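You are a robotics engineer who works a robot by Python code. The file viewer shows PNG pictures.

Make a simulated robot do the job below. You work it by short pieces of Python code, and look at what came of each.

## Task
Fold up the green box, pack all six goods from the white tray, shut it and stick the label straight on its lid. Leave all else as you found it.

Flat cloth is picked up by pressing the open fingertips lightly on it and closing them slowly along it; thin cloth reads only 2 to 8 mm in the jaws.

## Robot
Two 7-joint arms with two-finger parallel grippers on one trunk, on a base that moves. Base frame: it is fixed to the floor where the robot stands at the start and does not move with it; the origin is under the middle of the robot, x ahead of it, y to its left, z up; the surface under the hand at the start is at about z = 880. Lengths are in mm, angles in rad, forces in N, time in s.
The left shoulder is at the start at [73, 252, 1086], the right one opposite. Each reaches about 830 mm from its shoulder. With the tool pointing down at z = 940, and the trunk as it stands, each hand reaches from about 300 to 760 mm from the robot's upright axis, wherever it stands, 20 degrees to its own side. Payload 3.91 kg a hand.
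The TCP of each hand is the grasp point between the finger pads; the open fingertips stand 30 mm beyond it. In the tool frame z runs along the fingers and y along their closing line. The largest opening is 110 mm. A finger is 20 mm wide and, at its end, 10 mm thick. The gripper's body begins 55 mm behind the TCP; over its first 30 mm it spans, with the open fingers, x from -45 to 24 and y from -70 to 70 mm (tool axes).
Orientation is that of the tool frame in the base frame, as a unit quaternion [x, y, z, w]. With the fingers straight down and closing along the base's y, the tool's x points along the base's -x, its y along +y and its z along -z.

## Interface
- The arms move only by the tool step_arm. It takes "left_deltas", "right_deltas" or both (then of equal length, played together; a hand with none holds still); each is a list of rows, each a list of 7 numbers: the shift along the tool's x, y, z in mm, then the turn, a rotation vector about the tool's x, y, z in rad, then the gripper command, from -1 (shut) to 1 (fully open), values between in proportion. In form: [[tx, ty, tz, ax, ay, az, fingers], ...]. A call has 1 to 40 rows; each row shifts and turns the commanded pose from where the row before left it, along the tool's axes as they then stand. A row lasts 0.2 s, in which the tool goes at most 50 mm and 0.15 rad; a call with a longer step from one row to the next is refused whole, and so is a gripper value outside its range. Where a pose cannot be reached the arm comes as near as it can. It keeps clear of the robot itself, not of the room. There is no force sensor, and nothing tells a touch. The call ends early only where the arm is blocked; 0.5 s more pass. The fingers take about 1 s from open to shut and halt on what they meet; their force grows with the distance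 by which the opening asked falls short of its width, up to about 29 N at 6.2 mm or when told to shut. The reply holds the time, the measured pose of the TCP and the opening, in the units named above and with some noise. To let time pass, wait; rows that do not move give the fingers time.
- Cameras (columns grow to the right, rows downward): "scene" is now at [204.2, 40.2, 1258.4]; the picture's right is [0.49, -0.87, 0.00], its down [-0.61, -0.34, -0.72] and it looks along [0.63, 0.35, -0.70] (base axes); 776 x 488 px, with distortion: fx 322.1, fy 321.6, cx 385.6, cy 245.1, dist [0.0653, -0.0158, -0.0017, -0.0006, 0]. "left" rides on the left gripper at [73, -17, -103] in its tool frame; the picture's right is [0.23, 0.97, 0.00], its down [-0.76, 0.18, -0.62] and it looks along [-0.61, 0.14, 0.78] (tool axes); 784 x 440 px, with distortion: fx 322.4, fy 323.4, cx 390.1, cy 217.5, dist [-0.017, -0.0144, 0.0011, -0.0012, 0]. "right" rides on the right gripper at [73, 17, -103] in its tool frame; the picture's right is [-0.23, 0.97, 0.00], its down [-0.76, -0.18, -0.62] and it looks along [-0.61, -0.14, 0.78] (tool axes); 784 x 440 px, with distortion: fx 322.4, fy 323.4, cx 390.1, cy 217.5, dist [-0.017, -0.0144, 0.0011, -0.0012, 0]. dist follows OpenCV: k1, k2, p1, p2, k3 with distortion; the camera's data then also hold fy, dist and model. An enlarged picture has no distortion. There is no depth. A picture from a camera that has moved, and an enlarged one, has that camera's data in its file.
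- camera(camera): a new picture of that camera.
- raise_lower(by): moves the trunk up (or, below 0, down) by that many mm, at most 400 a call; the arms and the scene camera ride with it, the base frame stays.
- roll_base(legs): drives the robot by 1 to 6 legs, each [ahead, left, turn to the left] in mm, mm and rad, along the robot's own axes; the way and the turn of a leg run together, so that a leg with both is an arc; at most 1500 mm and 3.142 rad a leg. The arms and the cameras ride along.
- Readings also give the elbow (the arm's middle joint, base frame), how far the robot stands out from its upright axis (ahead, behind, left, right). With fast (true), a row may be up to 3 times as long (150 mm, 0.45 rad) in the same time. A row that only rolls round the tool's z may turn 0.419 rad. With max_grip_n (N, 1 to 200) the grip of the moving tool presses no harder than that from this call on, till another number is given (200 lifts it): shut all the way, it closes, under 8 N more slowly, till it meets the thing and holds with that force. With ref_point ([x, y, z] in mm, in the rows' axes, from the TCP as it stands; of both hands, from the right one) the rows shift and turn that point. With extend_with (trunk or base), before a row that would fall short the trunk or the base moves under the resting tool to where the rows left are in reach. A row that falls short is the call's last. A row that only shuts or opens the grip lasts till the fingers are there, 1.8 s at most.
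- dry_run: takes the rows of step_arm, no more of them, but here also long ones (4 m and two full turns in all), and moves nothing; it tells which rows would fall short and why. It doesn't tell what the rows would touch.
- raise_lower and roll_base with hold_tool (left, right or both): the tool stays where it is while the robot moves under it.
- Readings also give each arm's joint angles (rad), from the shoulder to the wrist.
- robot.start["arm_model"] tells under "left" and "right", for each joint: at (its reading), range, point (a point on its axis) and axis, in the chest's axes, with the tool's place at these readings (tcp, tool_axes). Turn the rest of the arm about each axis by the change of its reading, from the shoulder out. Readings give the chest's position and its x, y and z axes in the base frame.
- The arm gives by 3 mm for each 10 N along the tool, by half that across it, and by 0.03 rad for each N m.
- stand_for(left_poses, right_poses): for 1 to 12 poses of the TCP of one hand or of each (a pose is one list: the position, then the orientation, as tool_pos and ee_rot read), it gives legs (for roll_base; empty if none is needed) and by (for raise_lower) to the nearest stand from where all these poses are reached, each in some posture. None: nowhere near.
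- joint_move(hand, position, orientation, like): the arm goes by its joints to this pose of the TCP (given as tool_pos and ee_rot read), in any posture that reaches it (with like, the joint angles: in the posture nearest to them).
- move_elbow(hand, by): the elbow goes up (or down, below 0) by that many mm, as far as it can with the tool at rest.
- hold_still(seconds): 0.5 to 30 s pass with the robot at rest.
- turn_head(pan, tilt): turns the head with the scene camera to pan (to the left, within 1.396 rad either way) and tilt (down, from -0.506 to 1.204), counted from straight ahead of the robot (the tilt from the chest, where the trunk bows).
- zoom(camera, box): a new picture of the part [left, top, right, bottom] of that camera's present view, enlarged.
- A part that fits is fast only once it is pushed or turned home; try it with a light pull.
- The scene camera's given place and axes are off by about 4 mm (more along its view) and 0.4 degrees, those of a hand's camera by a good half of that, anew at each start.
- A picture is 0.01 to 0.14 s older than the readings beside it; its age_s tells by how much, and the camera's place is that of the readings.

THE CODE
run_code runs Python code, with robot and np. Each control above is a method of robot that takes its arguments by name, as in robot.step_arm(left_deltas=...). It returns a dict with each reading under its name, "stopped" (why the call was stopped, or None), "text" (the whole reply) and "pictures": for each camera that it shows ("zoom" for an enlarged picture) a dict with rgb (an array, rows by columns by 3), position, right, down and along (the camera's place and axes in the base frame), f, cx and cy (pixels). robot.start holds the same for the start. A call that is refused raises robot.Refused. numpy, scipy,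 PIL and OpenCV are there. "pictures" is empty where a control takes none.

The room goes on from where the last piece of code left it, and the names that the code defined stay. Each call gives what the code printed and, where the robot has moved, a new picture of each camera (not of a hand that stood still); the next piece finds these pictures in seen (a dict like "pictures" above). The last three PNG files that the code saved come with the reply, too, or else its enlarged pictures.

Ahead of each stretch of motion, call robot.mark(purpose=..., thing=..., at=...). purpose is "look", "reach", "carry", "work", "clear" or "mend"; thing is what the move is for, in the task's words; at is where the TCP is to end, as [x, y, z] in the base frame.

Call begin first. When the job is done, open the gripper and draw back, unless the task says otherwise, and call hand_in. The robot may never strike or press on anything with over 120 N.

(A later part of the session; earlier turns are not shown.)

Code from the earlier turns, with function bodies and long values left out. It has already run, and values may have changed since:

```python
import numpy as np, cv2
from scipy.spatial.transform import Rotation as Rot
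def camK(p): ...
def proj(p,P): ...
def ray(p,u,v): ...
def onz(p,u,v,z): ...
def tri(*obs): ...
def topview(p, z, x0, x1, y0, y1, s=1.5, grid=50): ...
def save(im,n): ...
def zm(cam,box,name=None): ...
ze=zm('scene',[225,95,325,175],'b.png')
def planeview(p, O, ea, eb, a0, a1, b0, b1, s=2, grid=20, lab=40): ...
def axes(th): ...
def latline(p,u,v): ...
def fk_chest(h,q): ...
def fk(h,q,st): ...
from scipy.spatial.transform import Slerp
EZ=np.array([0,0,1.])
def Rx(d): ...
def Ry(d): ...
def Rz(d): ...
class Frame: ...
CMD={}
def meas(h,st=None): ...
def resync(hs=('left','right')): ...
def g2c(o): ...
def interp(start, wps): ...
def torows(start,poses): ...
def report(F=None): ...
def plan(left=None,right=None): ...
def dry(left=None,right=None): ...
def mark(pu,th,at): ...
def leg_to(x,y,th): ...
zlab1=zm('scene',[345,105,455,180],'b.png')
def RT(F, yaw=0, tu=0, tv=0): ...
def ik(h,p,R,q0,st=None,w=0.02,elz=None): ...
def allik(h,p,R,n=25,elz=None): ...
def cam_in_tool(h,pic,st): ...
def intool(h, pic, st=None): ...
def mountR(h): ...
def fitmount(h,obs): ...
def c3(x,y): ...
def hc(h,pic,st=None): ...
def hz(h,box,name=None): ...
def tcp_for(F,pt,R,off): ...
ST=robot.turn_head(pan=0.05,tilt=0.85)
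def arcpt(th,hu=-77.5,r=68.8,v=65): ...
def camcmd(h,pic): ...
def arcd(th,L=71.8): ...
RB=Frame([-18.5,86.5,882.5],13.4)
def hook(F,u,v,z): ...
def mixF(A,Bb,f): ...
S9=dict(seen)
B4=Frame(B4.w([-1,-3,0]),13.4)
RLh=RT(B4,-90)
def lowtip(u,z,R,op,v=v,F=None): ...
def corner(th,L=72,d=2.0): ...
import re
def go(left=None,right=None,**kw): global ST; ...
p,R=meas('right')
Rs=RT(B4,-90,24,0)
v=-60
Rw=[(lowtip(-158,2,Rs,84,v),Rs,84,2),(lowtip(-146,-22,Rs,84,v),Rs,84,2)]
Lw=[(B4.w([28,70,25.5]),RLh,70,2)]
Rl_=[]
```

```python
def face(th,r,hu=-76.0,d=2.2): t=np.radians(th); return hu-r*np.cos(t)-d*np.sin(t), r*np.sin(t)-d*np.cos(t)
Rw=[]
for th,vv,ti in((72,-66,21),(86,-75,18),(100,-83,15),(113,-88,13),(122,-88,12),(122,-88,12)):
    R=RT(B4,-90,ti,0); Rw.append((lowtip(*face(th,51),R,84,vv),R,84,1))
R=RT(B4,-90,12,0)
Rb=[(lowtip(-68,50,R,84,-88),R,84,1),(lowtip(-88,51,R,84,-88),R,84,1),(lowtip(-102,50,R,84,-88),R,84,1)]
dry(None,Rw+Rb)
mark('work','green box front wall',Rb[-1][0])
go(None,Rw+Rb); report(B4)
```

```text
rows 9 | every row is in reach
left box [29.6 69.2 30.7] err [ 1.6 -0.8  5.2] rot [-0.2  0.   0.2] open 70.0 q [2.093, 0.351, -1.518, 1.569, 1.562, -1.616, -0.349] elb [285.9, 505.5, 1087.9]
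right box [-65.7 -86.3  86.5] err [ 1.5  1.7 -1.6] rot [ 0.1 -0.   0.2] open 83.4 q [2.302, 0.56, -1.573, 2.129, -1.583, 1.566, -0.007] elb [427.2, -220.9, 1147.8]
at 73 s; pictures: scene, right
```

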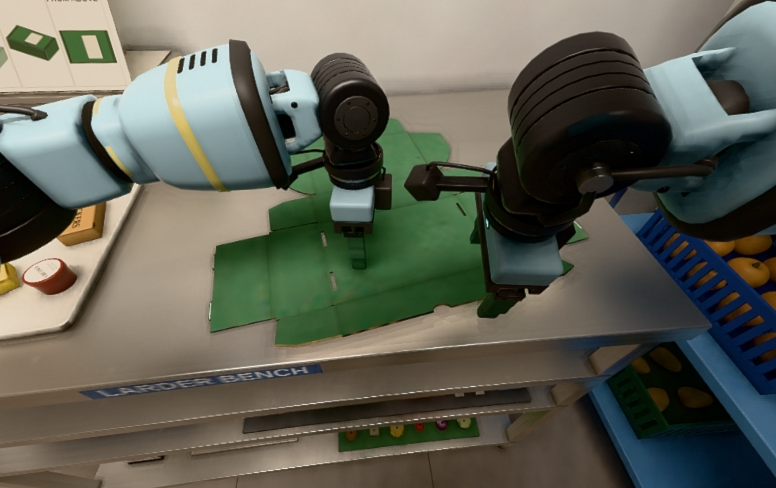

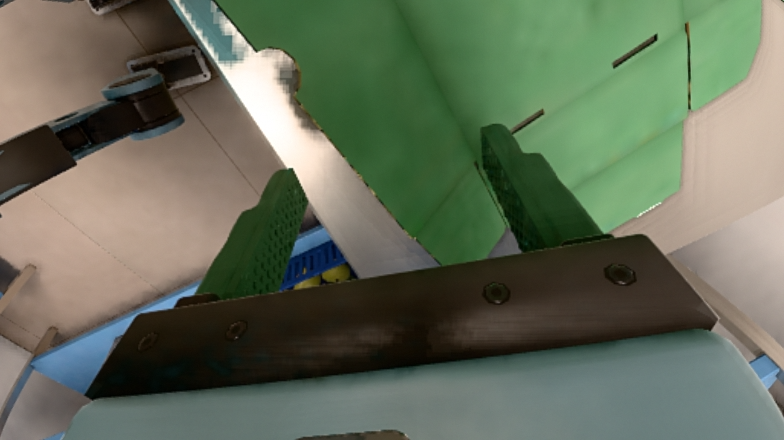

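```python
S10=dict(seen)
zs=zm('scene',[190,190,600,370],'c.png')
save(planeview(camcmd('right',S10['right']),B4.O,B4.U,B4.V,-160,200,-300,100,2.5,10,20),'a.png')
pl_=hc('left',robot.camera(camera='left')['pictures']['left'])
save(planeview(pl_,B4.O,B4.U,B4.V,-160,200,-150,200,2.5,10,20),'b.png')
```

```text
at 73 s; pictures: c.png, a.png, b.png
```

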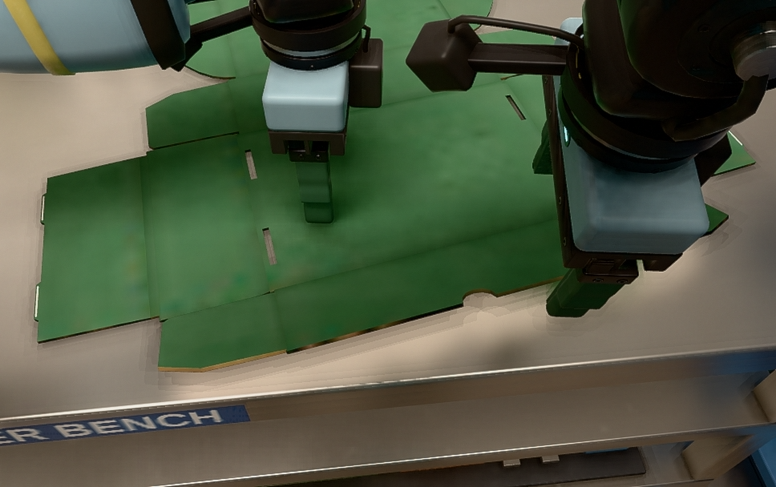

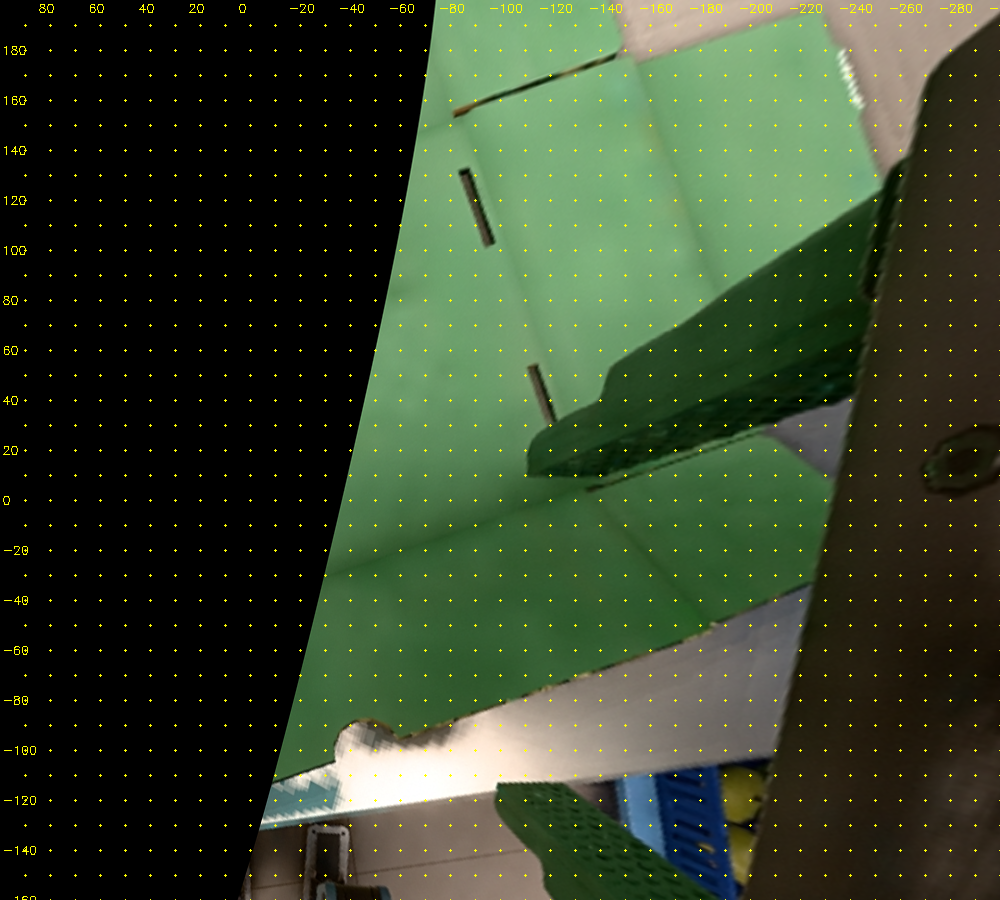

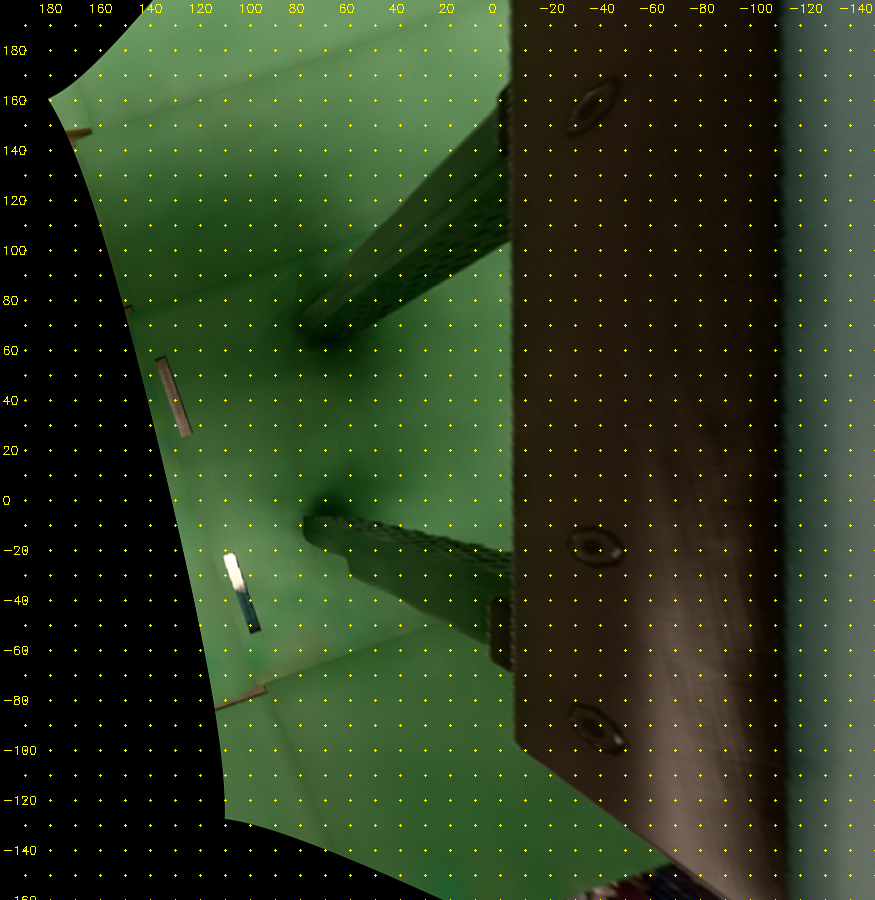

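```python
def Tm(R=np.eye(3),t=(0,0,0)):
    M=np.eye(4);M[:3,:3]=R;M[:3,3]=t;return M
def hinge(origin,outdeg,ang):
    # child frame: x outward from the hinge, y along it, z inner-face normal
    return Tm(Rz(outdeg)@Ry(-ang),origin)
def model(a):
    g=lambda k:a.get(k,0.)
    P={}
    P['bottom']=(np.eye(4),[(-77.5,-122),(77.5,-122),(77.5,122),(-77.5,122)])
    Fw=hinge((-77.5,0,0),180,g('F')); P['F']=(Fw,[(0,-119.5),(72,-119.5),(72,-11),(62,0),(72,11),(72,119.5),(0,119.5)])
    Bw=hinge((77.5,0,0),0,g('B')); P['B']=(Bw,[(0,-119.5),(72.5,-119.5),(72.5,119.5),(0,119.5)])
    ear=[(0,2.5),(73,2.5),(73,55),(50,66),(0,69.5)]
    for nm,W,s in(('FL',Fw,-1),('FR',Fw,1),('BL',Bw,1),('BR',Bw,-1)):
        P[nm]=(W@hinge((0,119*s,0),90*s,g(nm)),[(x,-s*y) for x,y in ear])
    for nm,s in(('L',1),('R',-1)):
        Ow=hinge((0,122*s,0),90*s,g('O'+nm)); P['O'+nm]=(Ow,[(0,-79),(72.5,-79),(72.5,79),(0,79)])
        St=Ow@hinge((72.5,0,0),0,g('I'+nm)/2); P['S'+nm]=(St,[(0,-75.5),(6.2,-75.5),(6.2,75.5),(0,75.5)])
        P['I'+nm]=(St@hinge((6.2,0,0),0,g('I'+nm)/2),[(0,-75.5),(70,-73),(70,-56),(73,-55),(73,-27),(70,-26),(70,26),(73,27),(73,55),(70,56),(70,73),(0,75.5)])
    Ld=Bw@hinge((72.5,0,0),0,g('D')); P['D']=(Ld,[(0,-110.5),(151.5,-110.5),(151.5,110.5),(0,110.5)])
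    wing=[(0,2),(15,6),(32,18),(48,38),(63,66),(63,123),(0,146)]
    for nm,s in(('WL',1),('WR',-1)): P[nm]=(Ld@hinge((0,110.5*s,0),90*s,g(nm)),[(x,-s*y) for x,y in wing])
    P['T']=(Ld@hinge((151.5,0,0),0,g('T')),[(0,-107),(52,-106),(63,-100),(67,-88),(67,88),(63,100),(52,106),(0,107)])
    return P
def ppt(a,name,x,y,z=0): return (model(a)[name][0]@np.array([x,y,z,1.]))[:3]
def overlay(pic,F,a,only=None,col=(255,255,0)):
    im=np.ascontiguousarray(pic['rgb'].copy())
    for k,(M,pts) in model(a).items():
        if only and k not in only: continue
        Q=np.array([(M@[x,y,0,1])[:3] for x,y in pts]); Q=np.vstack([Q,Q[:1]])
        D=np.vstack([np.linspace(Q[i],Q[i+1],8) for i in range(len(Q)-1)])
        uv=proj(pic,F.w(D))
        for i in range(len(uv)-1):
            if uv[i,0]>-5e3 and uv[i+1,0]>-5e3: cv2.line(im,tuple((uv[i]*16).astype(int).tolist()),tuple((uv[i+1]*16).astype(int).tolist()),col,1,cv2.LINE_AA,4)
    return im
# scene camera: correct its mount with the flat blank at B4 as reference
B5=Frame(B4.w([40,6.4,0]),32.3)
def sc(pic,d=(-3.0,0.3,-4.0)):
    q=dict(pic); q['position']=np.array(pic['position'])+RB.R@np.array(d); return q
save(overlay(sc(S9['scene']),B4,{}),'a.png')
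save(np.vstack([overlay(sc(zs),B5,{'F':t})[150:420] for t in(15,25)]),'b.png')
save(np.vstack([overlay(camcmd('right',S10['right']),B5,{'F':t})[:290] for t in(15,25)]),'c.png')
```

```text
at 73 s; pictures: a.png, b.png, c.png
```

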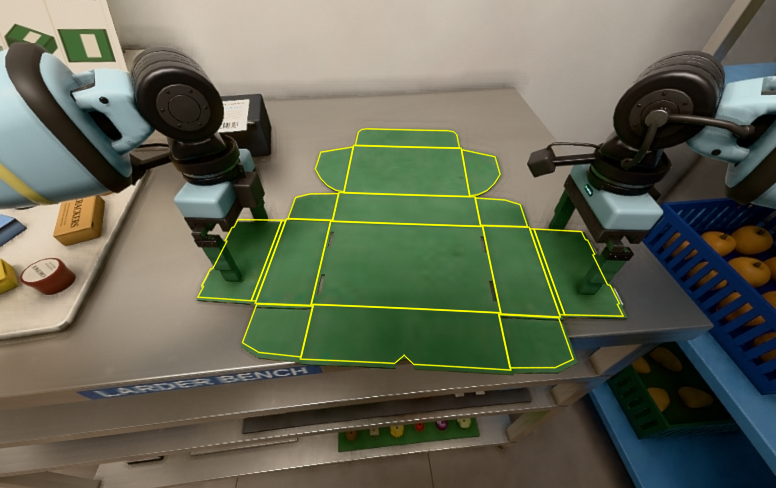

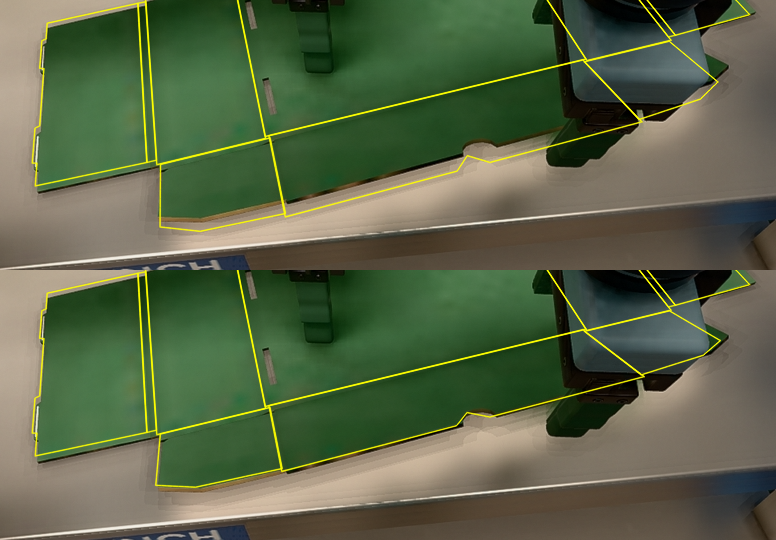

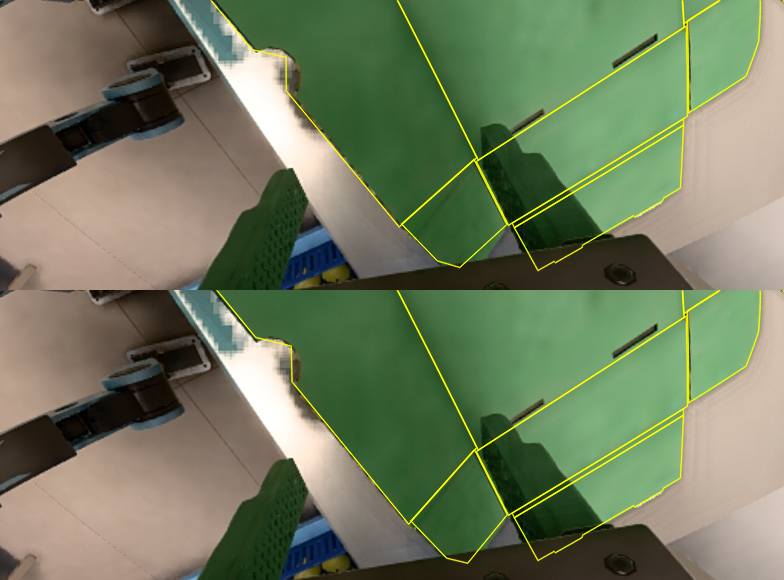

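```python
import itertools
def gboxes(h,op):
    s=-1 if h=='left' else 1; Bx={}
    for k in(1,-1):
        lo=lambda a,b:(min(k*a,k*b),max(k*a,k*b))
        Bx['tip%+d'%k]=((-10,10),lo(op/2,op/2+10),(4,30))
        Bx['shank%+d'%k]=((-11,11),lo(op/2,op/2+16),(-42,4))
        Bx['mount%+d'%k]=((-14,14),lo(op/2,op/2+20),(-56,-42))
    Bx['rail']=((-24,24),(-70,70),(-82,-55))
    Bx['blue']=((-28,28),(-60,60),(-115,-80))
    Bx['side']=((-45,-24),(-35,35),(-112,-62))
    Bx['wrist']=((-42,42),(-42,42),(-165,-115))
    Bx['cam']=((62,100),(17*s-19,17*s+19),(-130,-92))
    Bx['camarm']=((30,80),(10*s-10,10*s+10),(-145,-115))
    Bx['barrel']=((-52,52),(-52,52),(-238,-150))
    return Bx
def drawgrip(im,pic,h,p,R,op,col=(0,255,255)):
    for k,b in gboxes(h,op).items():
        C=np.array(list(itertools.product(*b)),float); uv=proj(pic,C@R.T+p)
        for i in range(8):
            for j in range(i):
                if bin(i^j).count('1')==1 and min(uv[i,0],uv[j,0])>-5e3: cv2.line(im,tuple((uv[i]*16).astype(int).tolist()),tuple((uv[j]*16).astype(int).tolist()),col,1,cv2.LINE_AA,4)
    return im
def sc(pic,d=(-5.0,0.3,-3.0)):
    q=dict(pic); q['position']=np.array(pic['position'])+RB.R@np.array(d); return q
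zz=sc(zm('scene',[260,20,640,340]))
im=np.ascontiguousarray(zz['rgb'].copy())
for h in('left','right'): drawgrip(im,zz,h,*meas(h),ST[h+'_opening'])
save(cv2.resize(im,None,fx=1.6,fy=1.6,interpolation=cv2.INTER_CUBIC),'a.png')
save(overlay(sc(S9['scene']),B4,{}),'b.png')
# dispenser
d1=[tri((zlab1,*a),(ze,*b)) for a,b in(((527,115),(467,130)),((462,282),(388,281)),((602,97),(541,108)),((535,447),(520,428)))]
for X,e in d1: print(X.round(0),RB.l(X).round(0),e)
```

```text
[730. 580. 955.] [843. 307.  73.] [0.7, 0.7]
[629. 525. 955.] [731. 277.  72.] [0.8, 0.8]
[764. 574. 953.] [874. 293.  70.] [0.7, 0.7]
[671. 523. 880.] [772. 265.  -3.] [1.3, 1.3]
at 73 s; pictures: a.png, b.png
```

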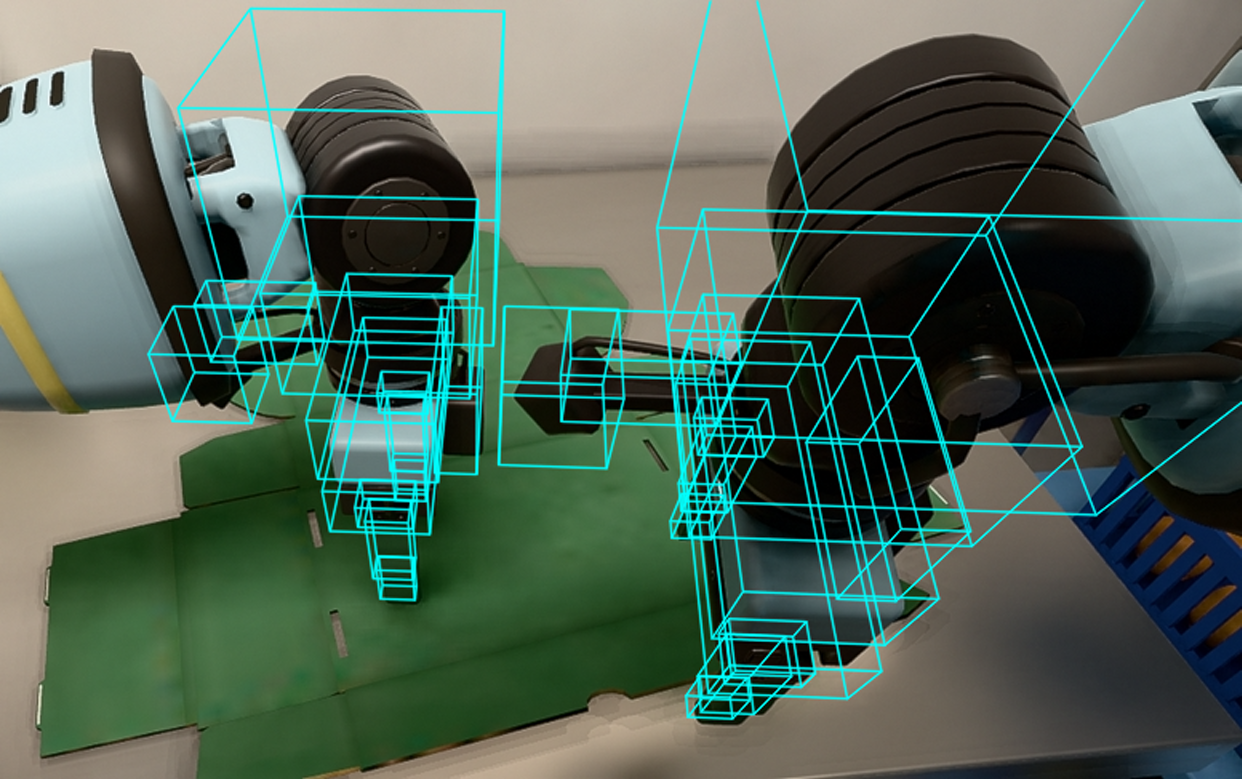

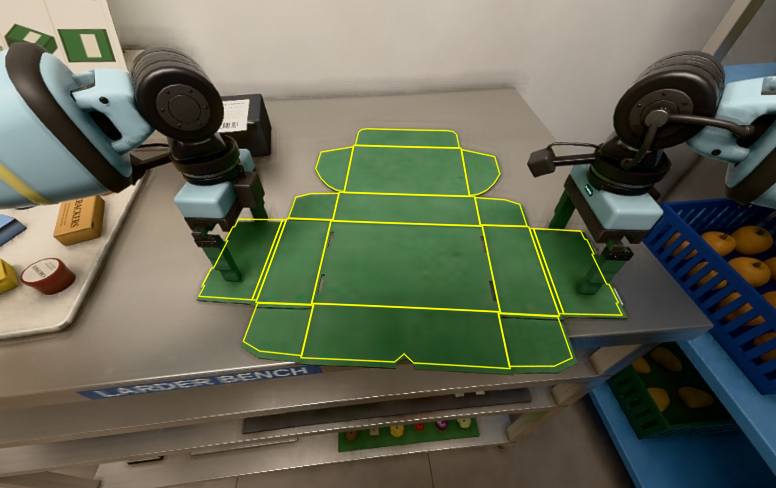

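```python
def sc(pic,d=(2.9,1.0,-7.4)):
    q=dict(pic); q['position']=np.array(pic['position'])+RB.R@np.array(d); return q
_gp={}
def gpoints(h,op):
    key=(h,round(op))
    if key not in _gp:
        out={}
        for k,b in gboxes(h,op).items():
            ax=[np.linspace(lo,hi,max(2,int(np.ceil((hi-lo)/7))+1)) for lo,hi in b]
            G=np.stack(np.meshgrid(*ax,indexing='ij'),-1).reshape(-1,3)
            if k=='wrist': G=G[np.hypot(G[:,0],G[:,1])<=43]
            if k=='barrel': G=G[np.linalg.norm(G-[0,0,-190],axis=1)<=60]
            out[k]=G
        _gp[key]=out
    return _gp[key]
def polydist(Q,poly):
    poly=np.array(poly,float); x,y=Q[:,0],Q[:,1]; ins=np.zeros(len(Q),bool); d=np.full(len(Q),1e9)
    for a,b in zip(poly,np.roll(poly,-1,0)):
        ab=b-a; t=np.clip(((Q[:,:2]-a)@ab)/(ab@ab),0,1); d=np.minimum(d,np.linalg.norm(Q[:,:2]-a-t[:,None]*ab,axis=1))
        if a[1]!=b[1]: ins^=((a[1]>y)!=(b[1]>y))&(x<(b[0]-a[0])*(y-a[1])/(b[1]-a[1])+a[0])
    return np.hypot(np.where(ins,0,d),np.maximum(np.abs(Q[:,2]+1.2)-1.2,0))
def clear(h,p,R,op,F,a,skip=(),top=3,lift=np.eye(4)):
    res=[]; Md=model(a)
    for k,G in gpoints(h,op).items():
        W=G@R.T+p; L=F.l(W); res.append((W[:,2].min()-880,k,'table'))
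        for nm,(M,poly) in Md.items():
            if nm in skip and k[:3] in('tip','sha'): continue
            M=lift@M; res.append((polydist((L-M[:3,3])@M[:3,:3],poly).min(),k,nm))
    res.sort(); return [(round(float(d)),k,n) for d,k,n in res[:top]]
def handgap(pl,Rl,ol,pr,Rr,orr):
    from scipy.spatial import cKDTree
    A=np.vstack(list(gpoints('left',ol).values()))@Rl.T+pl; Bq=np.vstack(list(gpoints('right',orr).values()))@Rr.T+pr
    return round(float(cKDTree(A).query(Bq)[0].min()))
def pinch(F,a,name,tip,zdir,ysign,lift=np.eye(4),lat=-1.2):
    # tip: (x,y) of fingertips in the panel; zdir: 2D pointing direction in the panel; tool y = ysign*inner normal
    M=lift@model(a)[name][0]; z=M[:3,:3]@np.array([*zdir,0.])/np.linalg.norm(zdir); y=ysign*M[:3,2]
    R=np.column_stack([np.cross(y,z),y,z]); p=(M@[tip[0],tip[1],lat,1])[:3]-30*z
    return F.w(p),F.R@R
def chain(h,poses,q0=None,verbose=True):
    q=np.array(ST[h+'_joint angles']) if q0 is None else q0; out=[]
    for p,R in poses:
        q,e,er,pts=ik(h,p,R,q,w=0.05); out.append((q.copy(),e,er,RB.l(pts[3])))
    return out
for cx,yaw in((480,19),(470,10)):
  F=Frame(RB.w([cx,-10,0]),13.4+yaw)
  for beta in(40,):
    print('centre',cx,'yaw',yaw,'beta',beta)
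    seq=[(0,55),(20,50),(45,35),(70,12),(90,-5),(110,-15),(130,-22)]
    zd=(-np.cos(np.radians(beta)),np.sin(np.radians(beta)))
    poses=[pinch(F,{'B':t,'BL':f,'F':88},'BL',(36,-32),zd,-1) for t,f in seq]
    for (t,f),(p,R),(q,e,er,el) in zip(seq,poses,chain('left',poses)):
        print(t,f,F.l(p).round(0),'x',(R[:,0]@F.R).round(1),q.round(2),round(e),round(er,2),el.round(0),clear('left',p,R,3,F,{'B':t,'BL':f,'F':88},skip=('BL',)))
```

```text
centre 480 yaw 19 beta 40
0 55 [129. 154.  48.] x [-0.8  0.4  0.5] [ 1.95  0.62 -1.42  1.14  2.32 -1.67  0.67] 0 0.0 [357. 421. 169.] [(19, 'tip+1', 'table'), (27, 'tip-1', 'table'), (29, 'mount-1', 'BL')]
20 50 [111. 158.  59.] x [-0.9  0.4  0.2] [ 1.97  0.79 -1.39  1.52  2.12 -1.41  0.66] 0 0.0 [325. 468. 181.] [(29, 'mount+1', 'BL'), (29, 'mount-1', 'BL'), (29, 'tip-1', 'B')]
45 35 [ 91. 168.  59.] x [-0.8  0.5 -0.3] [ 1.91  0.99 -1.33  1.87  1.91 -1.11  0.44] 0 0.0 [277. 513. 175.] [(28, 'tip+1', 'OL'), (29, 'mount+1', 'BL'), (29, 'mount-1', 'BL')]
70 12 [ 85. 177.  52.] x [-0.4  0.6 -0.7] [ 1.76  1.09 -1.25  1.97  1.9  -0.91 -0.17] 0 0.0 [243. 534. 158.] [(24, 'tip+1', 'OL'), (24, 'tip+1', 'table'), (26, 'tip-1', 'OL')]
90 -5 [ 84. 178.  51.] x [ 0.1  0.6 -0.8] [ 1.72  1.1  -1.21  1.98  1.89 -0.9  -0.64] 0 0.0 [240. 535. 152.] [(24, 'tip-1', 'OL'), (25, 'tip+1', 'OL'), (27, 'side', 'WL')]
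110 -15 [ 75. 176.  54.] x [ 0.4  0.6 -0.7] [ 1.73  1.12 -1.21  2.08  1.7  -0.87 -0.81] 0 0.0 [235. 539. 156.] [(23, 'tip-1', 'OL'), (26, 'tip-1', 'table'), (28, 'side', 'WL')]
130 -22 [ 62. 173.  54.] x [ 0.7  0.6 -0.4] [ 1.73  1.14 -1.23  2.23  1.36 -0.84 -0.83] 0 0.0 [229. 543. 158.] [(23, 'tip-1', 'OL'), (25, 'tip-1', 'table'), (28, 'tip+1', 'B')]
centre 470 yaw 10 beta 40
0 55 [129. 154.  48.] x [-0.8  0.4  0.5] [ 1.95  0.44 -1.37  0.87  2.24 -1.87  0.51] 0 0.0 [383. 366. 167.] [(19, 'tip+1', 'table'), (27, 'tip-1', 'table'), (29, 'mount+1', 'BL')]
20 50 [111. 158.  59.] x [-0.9  0.4  0.2] [ 1.94  0.66 -1.31  1.34  2.09 -1.58  0.51] 0 0.0 [350. 432. 171.] [(29, 'mount-1', 'BL'), (29, 'mount+1', 'BL'), (29, 'tip-1', 'B')]
45 35 [ 91. 168.  59.] x [-0.8  0.5 -0.3] [ 1.84  0.87 -1.21  1.71  1.94 -1.27  0.25] 0 0.0 [302. 488. 157.] [(28, 'tip+1', 'OL'), (29, 'mount-1', 'BL'), (29, 'mount+1', 'BL')]
70 12 [ 85. 177.  52.] x [-0.4  0.6 -0.7] [ 1.68  0.96 -1.1   1.8   1.96 -1.11 -0.36] 0 0.0 [270. 510. 133.] [(24, 'tip+1', 'OL'), (24, 'tip+1', 'table'), (26, 'tip-1', 'OL')]
90 -5 [ 84. 178.  51.] x [ 0.1  0.6 -0.8] [ 1.63  0.96 -1.04  1.8   1.95 -1.11 -0.83] 0 0.0 [267. 510. 125.] [(24, 'tip-1', 'OL'), (25, 'tip+1', 'OL'), (27, 'side', 'WL')]
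110 -15 [ 75. 176.  54.] x [ 0.4  0.6 -0.7] [ 1.62  1.   -1.03  1.92  1.81 -1.05 -1.06] 0 0.0 [258. 517. 128.] [(23, 'tip-1', 'OL'), (26, 'tip-1', 'table'), (28, 'side', 'WL')]
130 -22 [ 62. 173.  54.] x [ 0.7  0.6 -0.4] [ 1.6   1.06 -1.05  2.09  1.56 -0.94 -1.16] 0 0.0 [243. 528. 131.] [(23, 'tip-1', 'OL'), (25, 'tip-1', 'table'), (28, 'tip+1', 'B')]
at 73 s; pictures: none, as the robot has not moved
```

```python
def fw(F,th,r=44,y=30,lift=np.eye(4)): return pinch(F,{'F':th},'F',(r,y),(-1,0),1,lift)
pA,RA=fw(B5,50,80); pB,RBb=fw(B5,50,44)
Rw=[(pA,RA,78,4),(pB,RBb,78,3)]
P,n=plan(None,Rw)
for p,R,g in P['right']: print(B5.l(p).round(0),clear('right',p,R,g,B5,{'F':26}),handgap(*CMD['left'],p,R,g))
dry(None,Rw)
mark('reach','green box front wall',pB)
if go(None,Rw):
    go(None,[(pB,RBb,0,1)]); report(B5)
```

```text
[-135.  -50.   87.] [(25, 'tip-1', 'F'), (45, 'tip-1', 'table'), (48, 'shank-1', 'F')] 59
[-139.  -45.   86.] [(23, 'tip-1', 'F'), (41, 'tip-1', 'table'), (46, 'shank-1', 'F')] 77
[-142.  -40.   85.] [(21, 'tip-1', 'F'), (37, 'tip-1', 'table'), (44, 'shank-1', 'F')] 83
[-146.  -35.   84.] [(19, 'tip-1', 'F'), (34, 'tip-1', 'table'), (43, 'shank-1', 'F')] 79
[-149.  -30.   83.] [(18, 'tip-1', 'F'), (32, 'tip-1', 'table'), (42, 'shank-1', 'F')] 75
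[-141.  -30.   74.] [(9, 'tip-1', 'F'), (22, 'tip-1', 'table'), (30, 'shank-1', 'F')] 70
[-134.  -30.   65.] [(9, 'tip-1', 'F'), (13, 'tip-1', 'table'), (19, 'shank-1', 'F')] 67
[-126.  -30.   56.] [(4, 'tip-1', 'table'), (9, 'tip-1', 'F'), (10, 'shank-1', 'F')] 65
rows 8 | every row is in reach
left box [10.4 62.9 30.7] err [ 1.1 -1.2  5.2] rot [-0.1 -0.   0.1] open 70.0 q [2.089, 0.351, -1.522, 1.569, 1.559, -1.614, -0.351] elb [287.7, 505.9, 1089.7]
right box [-125.3  -29.4   55.1] err [ 0.7  0.6 -0.8] rot [ 0.1 -0.1  0.3] open 2.9 q [2.211, 0.595, -1.712, 2.426, -2.274, 1.424, 0.016] elb [426.6, -232.2, 1117.1]
at 76 s; pictures: scene, right
```

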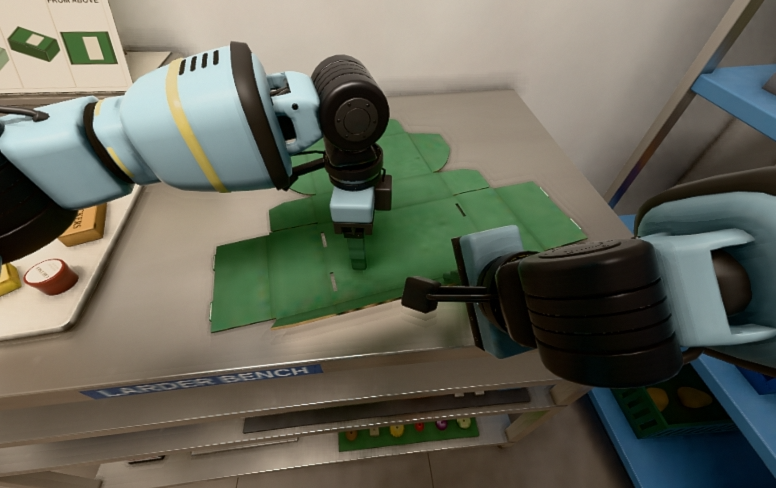

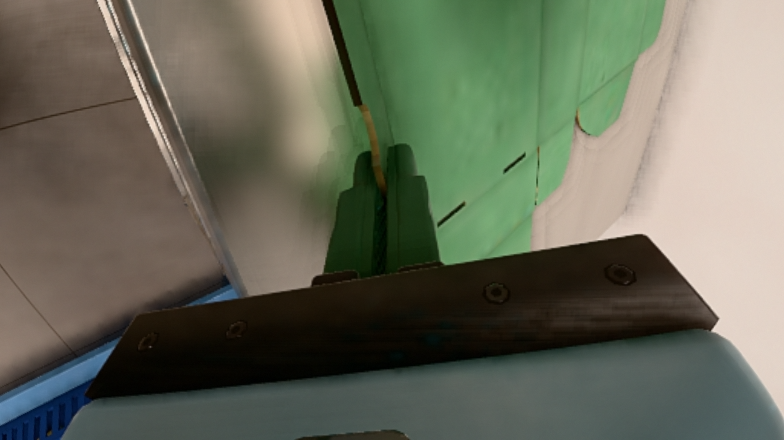

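```python
B6=Frame(RB.w([480,-10,0]),13.4+17)
beta=40; zdE=(-np.cos(np.radians(beta)),np.sin(np.radians(beta)))
def earBL(F,t,f,tip=(36,-32),lift=np.eye(4),lat=-1.2): return pinch(F,{'B':t,'BL':f},'BL',tip,zdE,-1,lift,lat)
pE,RE=earBL(B6,0,55)
pHov=B6.w([150,235,115])
pl,Rl,_=CMD['left']
Lw=[(pl+EZ*28,Rl,70,1),(B5.w([40,170,100]),Slerp([0,1],Rot.from_matrix([Rl,RE]))(0.35).as_matrix(),80,4),(pHov,RE,90,8)]
ths=[50,54,61,69,77,85,93,101,109,116,122,126,128]; fs=[0,0,0,0.05,.15,.28,.42,.57,.71,.84,.94,1,1]
Rw=[(*fw(mixF(B5,B6,f),t),0,1) for t,f in zip(ths,fs)]
P,n=plan(Lw,Rw)
print([handgap(*a,*b) for a,b in zip(P['left'],P['right'])])
for (q,e,er,el) in chain('right',[w[:2] for w in Rw[::2]]): print(q.round(2),round(e),el.round(0))
r=dry(Lw,Rw)
```

```text
[79, 92, 90, 86, 87, 93, 93, 93, 94, 94, 94, 96, 101, 111, 120]
[ 2.21  0.59 -1.71  2.43 -2.27  1.43  0.02] 0 [ 362. -414.  239.]
[ 2.24  0.57 -1.64  2.28 -1.98  1.41 -0.14] 0 [ 365. -406.  250.]
[ 2.24  0.49 -1.57  2.05 -1.65  1.5  -0.33] 0 [ 375. -383.  253.]
[ 2.22  0.4  -1.55  1.82 -1.4   1.63 -0.46] 0 [ 387. -353.  248.]
[ 2.17  0.29 -1.55  1.57 -1.22  1.79 -0.56] 0 [ 397. -320.  235.]
[ 2.13  0.2  -1.57  1.37 -1.1   1.93 -0.62] 0 [ 403. -291.  219.]
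[ 2.1   0.16 -1.58  1.26 -1.05  2.   -0.65] 0 [ 404. -275.  211.]
rows 15 | every row is in reach
at 76 s; pictures: scene
```

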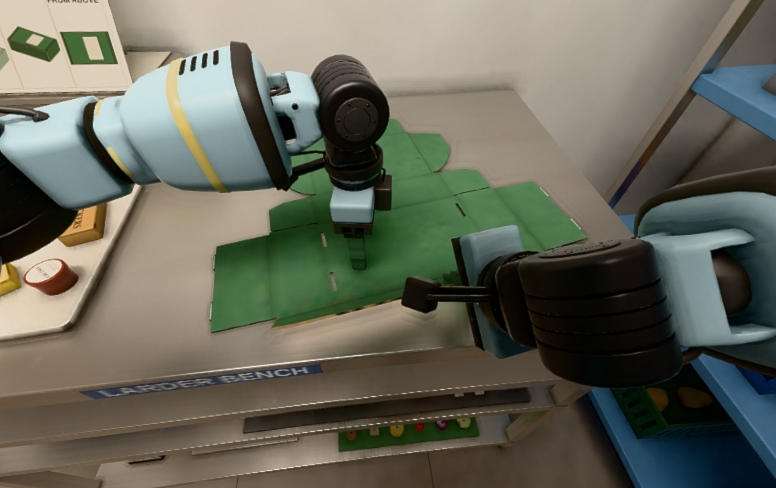

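```python
mark('work','green box front wall',Rw[-1][0])
go(Lw,Rw); report(B6)
zs=sc(zm('scene',[150,130,650,440]))
save(overlay(zs,B6,{'F':128}),'a.png')
```

```text
left box [149.6 235.8 115.7] err [-0.4  0.8  0.7] rot [ 0.  -0.1  0. ] open 90.1 q [2.084, 0.695, -1.452, 1.016, 2.384, -1.901, 0.581] elb [215.7, 597.7, 1093.5]
right box [-31.8 -27.6  58.9] err [ 1.1  2.4 -0.2] rot [ 0.1 -0.3  0.2] open 2.7 q [2.244, 0.138, -1.808, 1.262, -0.892, 1.873, -0.749] elb [435.7, -80.7, 1134.3]
at 80 s; pictures: scene, right, left, a.png
```

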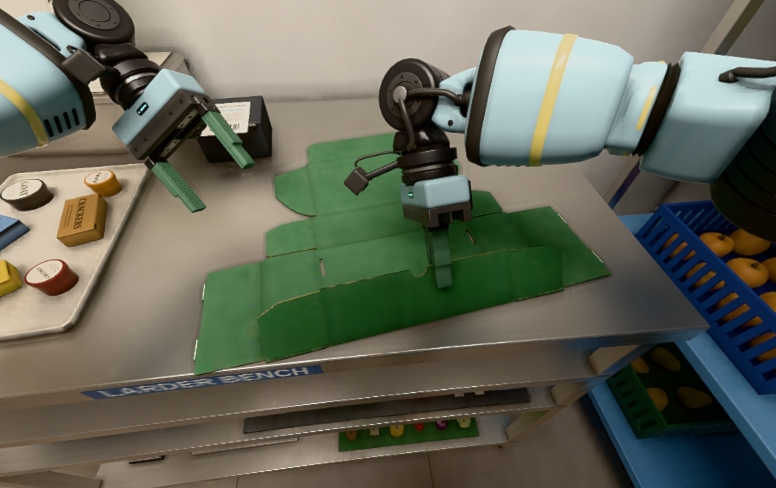

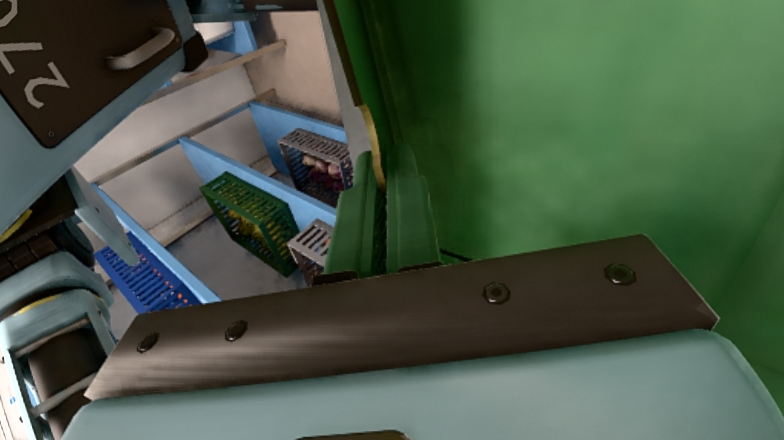

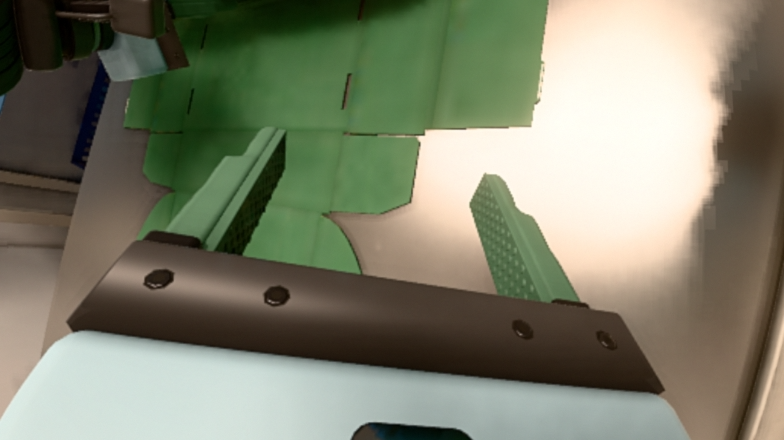

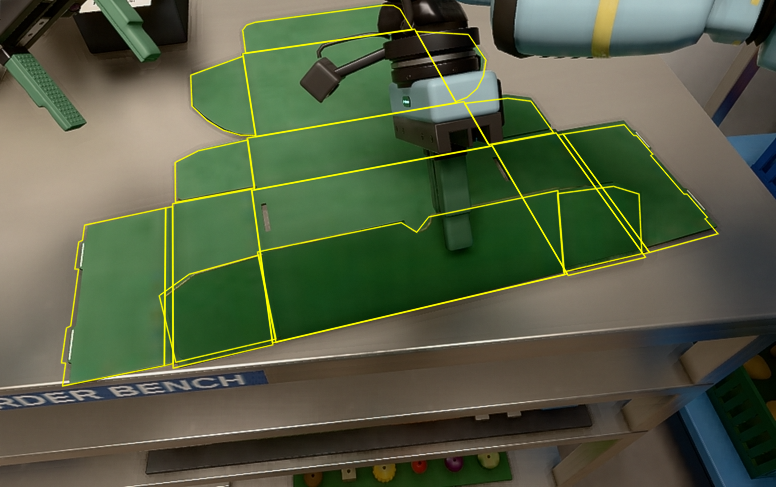

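```python
Rw=[(*fw(B6,t),0,1) for t in(123,115,107,99,92,88)]
mark('work','green box front wall',Rw[-1][0])
go(None,Rw+[(*fw(B6,88),34,1)]); report(B6)
zs=sc(zm('scene',[150,130,650,440]))
save(overlay(zs,B6,{'F':88}),'a.png')
pr=camcmd('right',zm('right',[200,0,600,290])); save(overlay(pr,B6,{'F':88}),'b.png')
```

```text
left box [149.9 234.7 114.8] err [-0.1 -0.3 -0.2] rot [ 0.1 -0.1 -0.2] open 90.1 q [2.1, 0.695, -1.429, 1.019, 2.381, -1.916, 0.602] elb [216.1, 594.1, 1083.8]
right box [-80.4 -28.   71.7] err [ 0.9  2.  -2.2] rot [ 0.  -0.4  0.4] open 33.8 q [2.487, 0.436, -1.78, 2.04, -1.321, 1.368, -0.325] elb [425.6, -187.6, 1195.4]
at 82 s; pictures: scene, right, a.png, b.png
```

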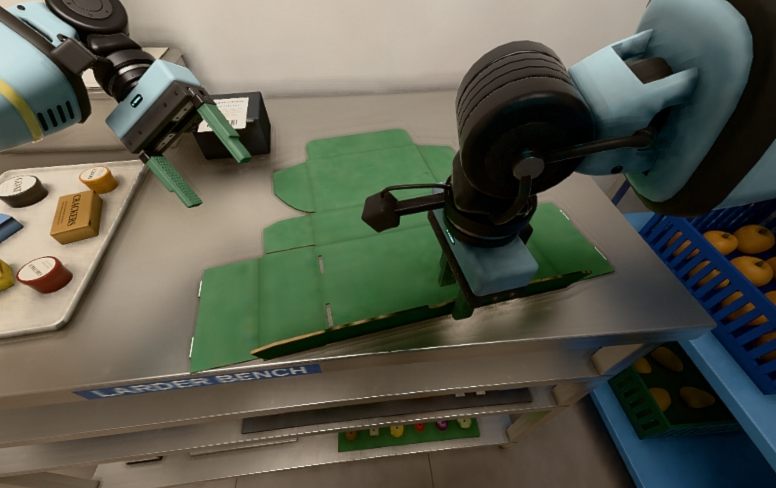

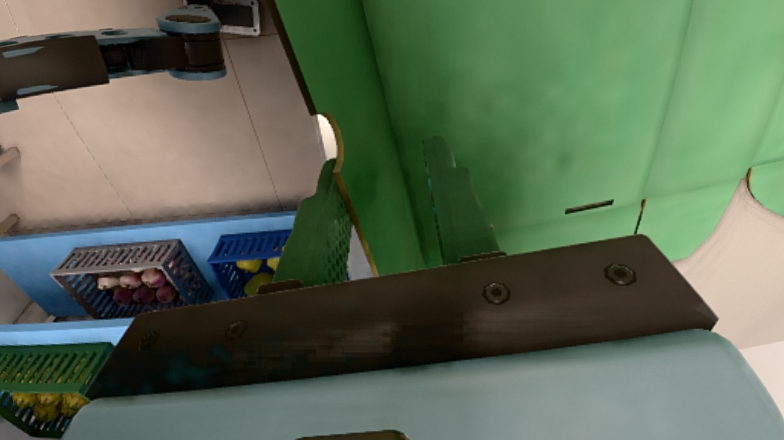

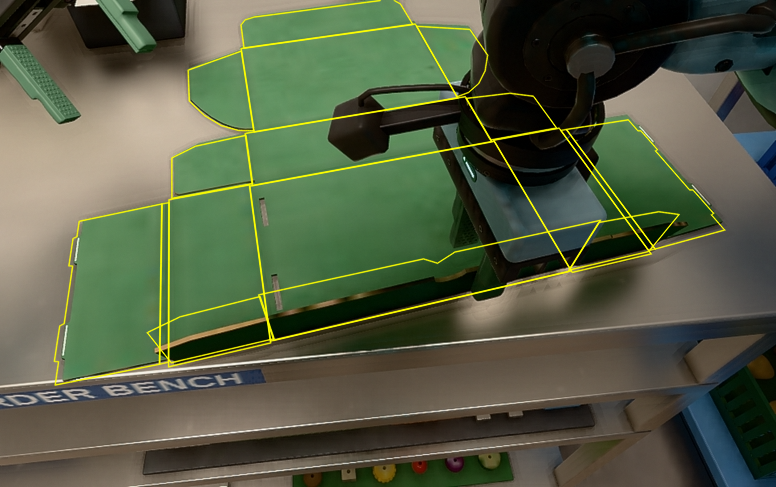

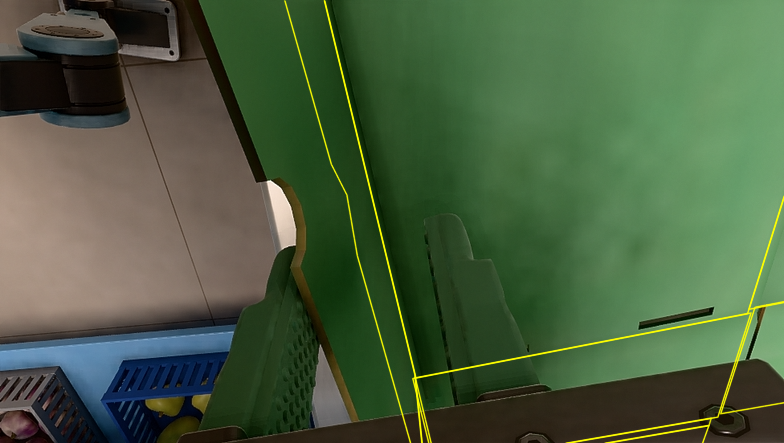

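```python
S11=dict(seen)
q=intool('left',S9['left'])
for uv in((135,241),(617,312),(70,329),(663,393)):
    c,r=ray(q,*uv); print('rail corner on z=-55',(c+r*(-55-c[2])/r[2]).round(1),' on x=24',(c+r*(24-c[0])/r[0]).round(1))
for t in(70,73,76):
    print(t,proj(pr,Frame(B6.w([3,0,0]),B6.deg).w([ppt({'F':t},'F',72,-11),ppt({'F':t},'F',72,-11,-2.4),ppt({'F':t},'F',72,60),ppt({'F':t},'F',0,0)])).round(0).tolist())
def fwb(F,th,beta,r=48,y=30,lift=np.eye(4)): return pinch(F,{'F':th},'F',(r,y),(-np.cos(np.radians(beta)),-np.sin(np.radians(beta))),1,lift)
for cx,yaw,beta in((480,17,0),(480,17,20),(470,10,15),(470,5,10),(465,0,0),(465,0,10)):
    F=Frame(RB.w([cx,-10,0]),13.4+yaw)
    poses=[fwb(F,t,beta) for t in(88,110,130,140,148)]
    q,e,er,el=chain('right',poses)[-1]
    print(cx,yaw,beta,q.round(2),round(e,1),round(er,3),el.round(0),clear('right',*poses[-1],3,F,{'F':148},skip=('F',),top=2))
```

```text
rail corner on z=-55 [ 22.1 -55.1 -55. ]  on x=24 [ 24.  -53.7 -56.7]
rail corner on z=-55 [ 23.   54.2 -55. ]  on x=24 [ 24.   52.8 -55.9]
rail corner on z=-55 [-16.8 -81.7 -55. ]  on x=24 [ 24.  -52.4 -75.7]
rail corner on z=-55 [-15.  103.4 -55. ]  on x=24 [ 24.   51.9 -75.2]
70 [[247.0, 178.0], [238.0, 179.0], [336.0, 399.0], [362.0, 120.0]]
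73 [[262.0, 176.0], [253.0, 177.0], [347.0, 399.0], [362.0, 120.0]]
76 [[278.0, 174.0], [268.0, 175.0], [358.0, 399.0], [362.0, 120.0]]
480 17 0 [ 2.39 -0.22 -2.57  0.86 -0.22  2.01 -1.21] 6.4 0.043 [ 387. -162.  267.] [(12, 'rail', 'bottom'), (13, 'rail', 'B')]
480 17 20 [ 2.14  0.1  -1.91  0.9  -0.51  2.01 -0.82] 0.0 0.0 [ 406. -257.  202.] [(5, 'rail', 'bottom'), (8, 'rail', 'table')]
470 10 15 [ 2.07  0.18 -1.71  1.04 -0.64  1.97 -0.62] 0.0 0.0 [ 404. -281.  183.] [(7, 'rail', 'bottom'), (10, 'rail', 'table')]
470 5 10 [ 2.07  0.18 -1.7   1.05 -0.65  1.97 -0.56] 0.0 0.0 [ 404. -280.  184.] [(9, 'rail', 'bottom'), (12, 'rail', 'table')]
465 0 0 [ 2.09  0.12 -1.75  1.04 -0.65  2.01 -0.53] 0.0 0.0 [ 405. -262.  191.] [(12, 'rail', 'bottom'), (13, 'rail', 'B')]
465 0 10 [ 2.06  0.24 -1.68  1.15 -0.63  1.88 -0.47] 0.0 0.0 [ 401. -301.  181.] [(9, 'rail', 'bottom'), (12, 'rail', 'table')]
at 82 s; pictures: none, as the robot has not moved
```

```python
_g0=gboxes
def gboxes(h,op):
    Bx=_g0(h,op); w=max(55,op/2+16); Bx['rail']=((-23,23),(-55,55),(-77,-55)); Bx['bar']=((-8,8),(-w,w),(-72,-56)); Bx['blue']=((-27,27),(-54,54),(-115,-77)); return Bx
_gp.clear()
B6=Frame(B6.w([3,0,0]),B6.deg); B7=Frame(RB.w([470,-10,0]),13.4+12)
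R1=[(*fwb(B6,80,20,45,34),34,3),(*fwb(B6,80,20,45,34),0,1)]
ths=[84,92,100,108,116,124,132,139,145,149,150]; fs=[0,.05,.15,.3,.45,.6,.75,.9,1,1,1]
R2=[(*fwb(mixF(B6,B7,f),t,20,45,34),0,1) for t,f in zip(ths,fs)]
B8=Frame(RB.w([480,-10,0]),13.4+17)
ths=[146,138,130,122,114,106,98,92,88]; fs=[0,0,.1,.25,.45,.65,.85,1,1]
R3=[(*fwb(mixF(B7,B8,f),t,20,45,34),0,1) for t,f in zip(ths,fs)]
print(clear('right',*R2[-1][:2],3,B7,{'F':150},skip=('F',)), handgap(*CMD['left'],*R2[-1][:2],3))
r=dry(None,R1+R2+R3)
if 'every row' in r['text']:
    mark('work','green box front wall',R2[-1][0])
    if go(None,R1+R2):
        report(B7); zs=sc(zm('scene',[150,130,650,440])); save(overlay(zs,B7,{'F':150}),'a.png')
```

```text
[(12, 'tip+1', 'bottom'), (12, 'rail', 'bottom'), (14, 'tip+1', 'table')] 171
rows 24 | every row is in reach
left box [137.7 246.1 114.9] err [-1.1  1.  -0.1] rot [ 0.1 -0.2 -0.2] open 90.1 q [2.093, 0.693, -1.431, 1.016, 2.379, -1.913, 0.597] elb [215.3, 599.5, 1086.5]
right box [-13.7 -42.5  43.9] err [1.  1.7 6.3] rot [ 0.5 -0.7  0.7] open 4.9 q [2.068, 0.199, -1.747, 1.033, -0.576, 1.953, -0.658] elb [440.4, -101.2, 1069.1]
at 86 s; pictures: scene, right, a.png
```

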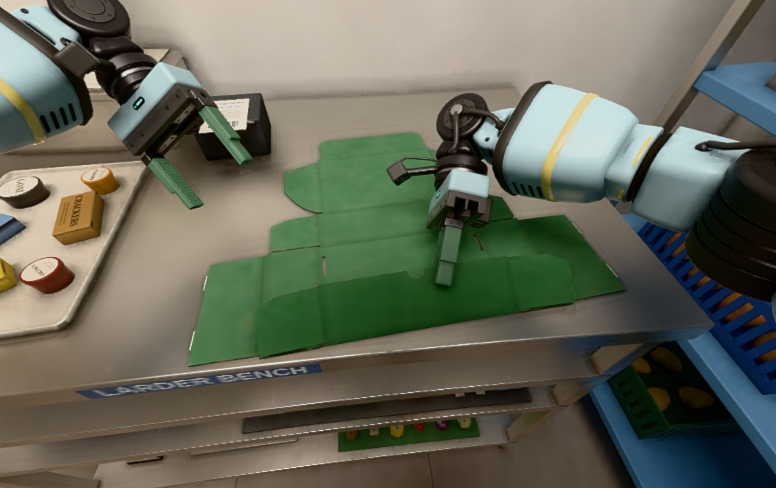

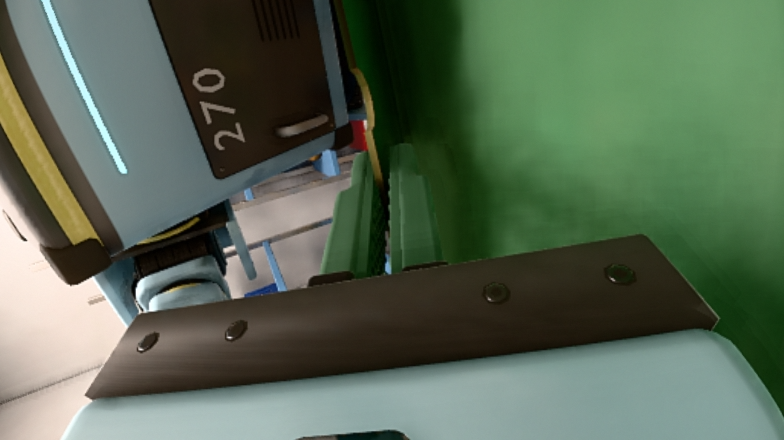

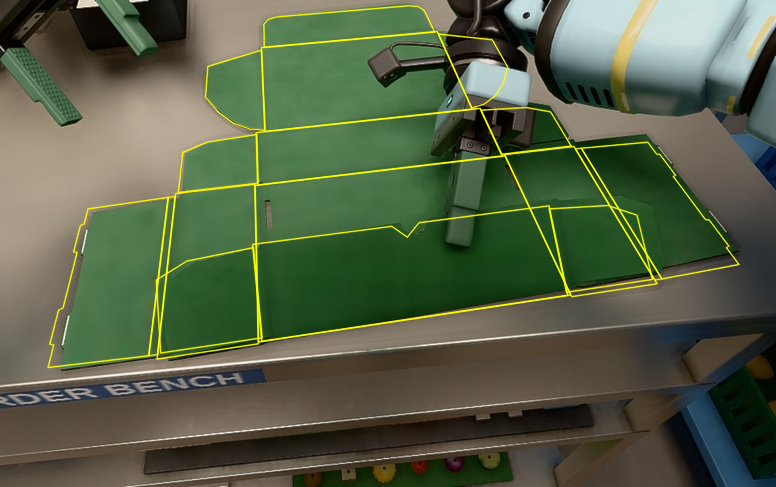

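```python
S12=dict(seen)
pr=hz('right',[250,0,560,250]); save(pr['rgb'],'a.png')
pl_=hc('left',zm('left',[60,0,560,280])); save(overlay(pl_,B7,{'F':150}),'b.png')
zs2=sc(zm('scene',[380,160,640,330],'c.png'))
```

```text
at 89 s; pictures: a.png, b.png, c.png
```

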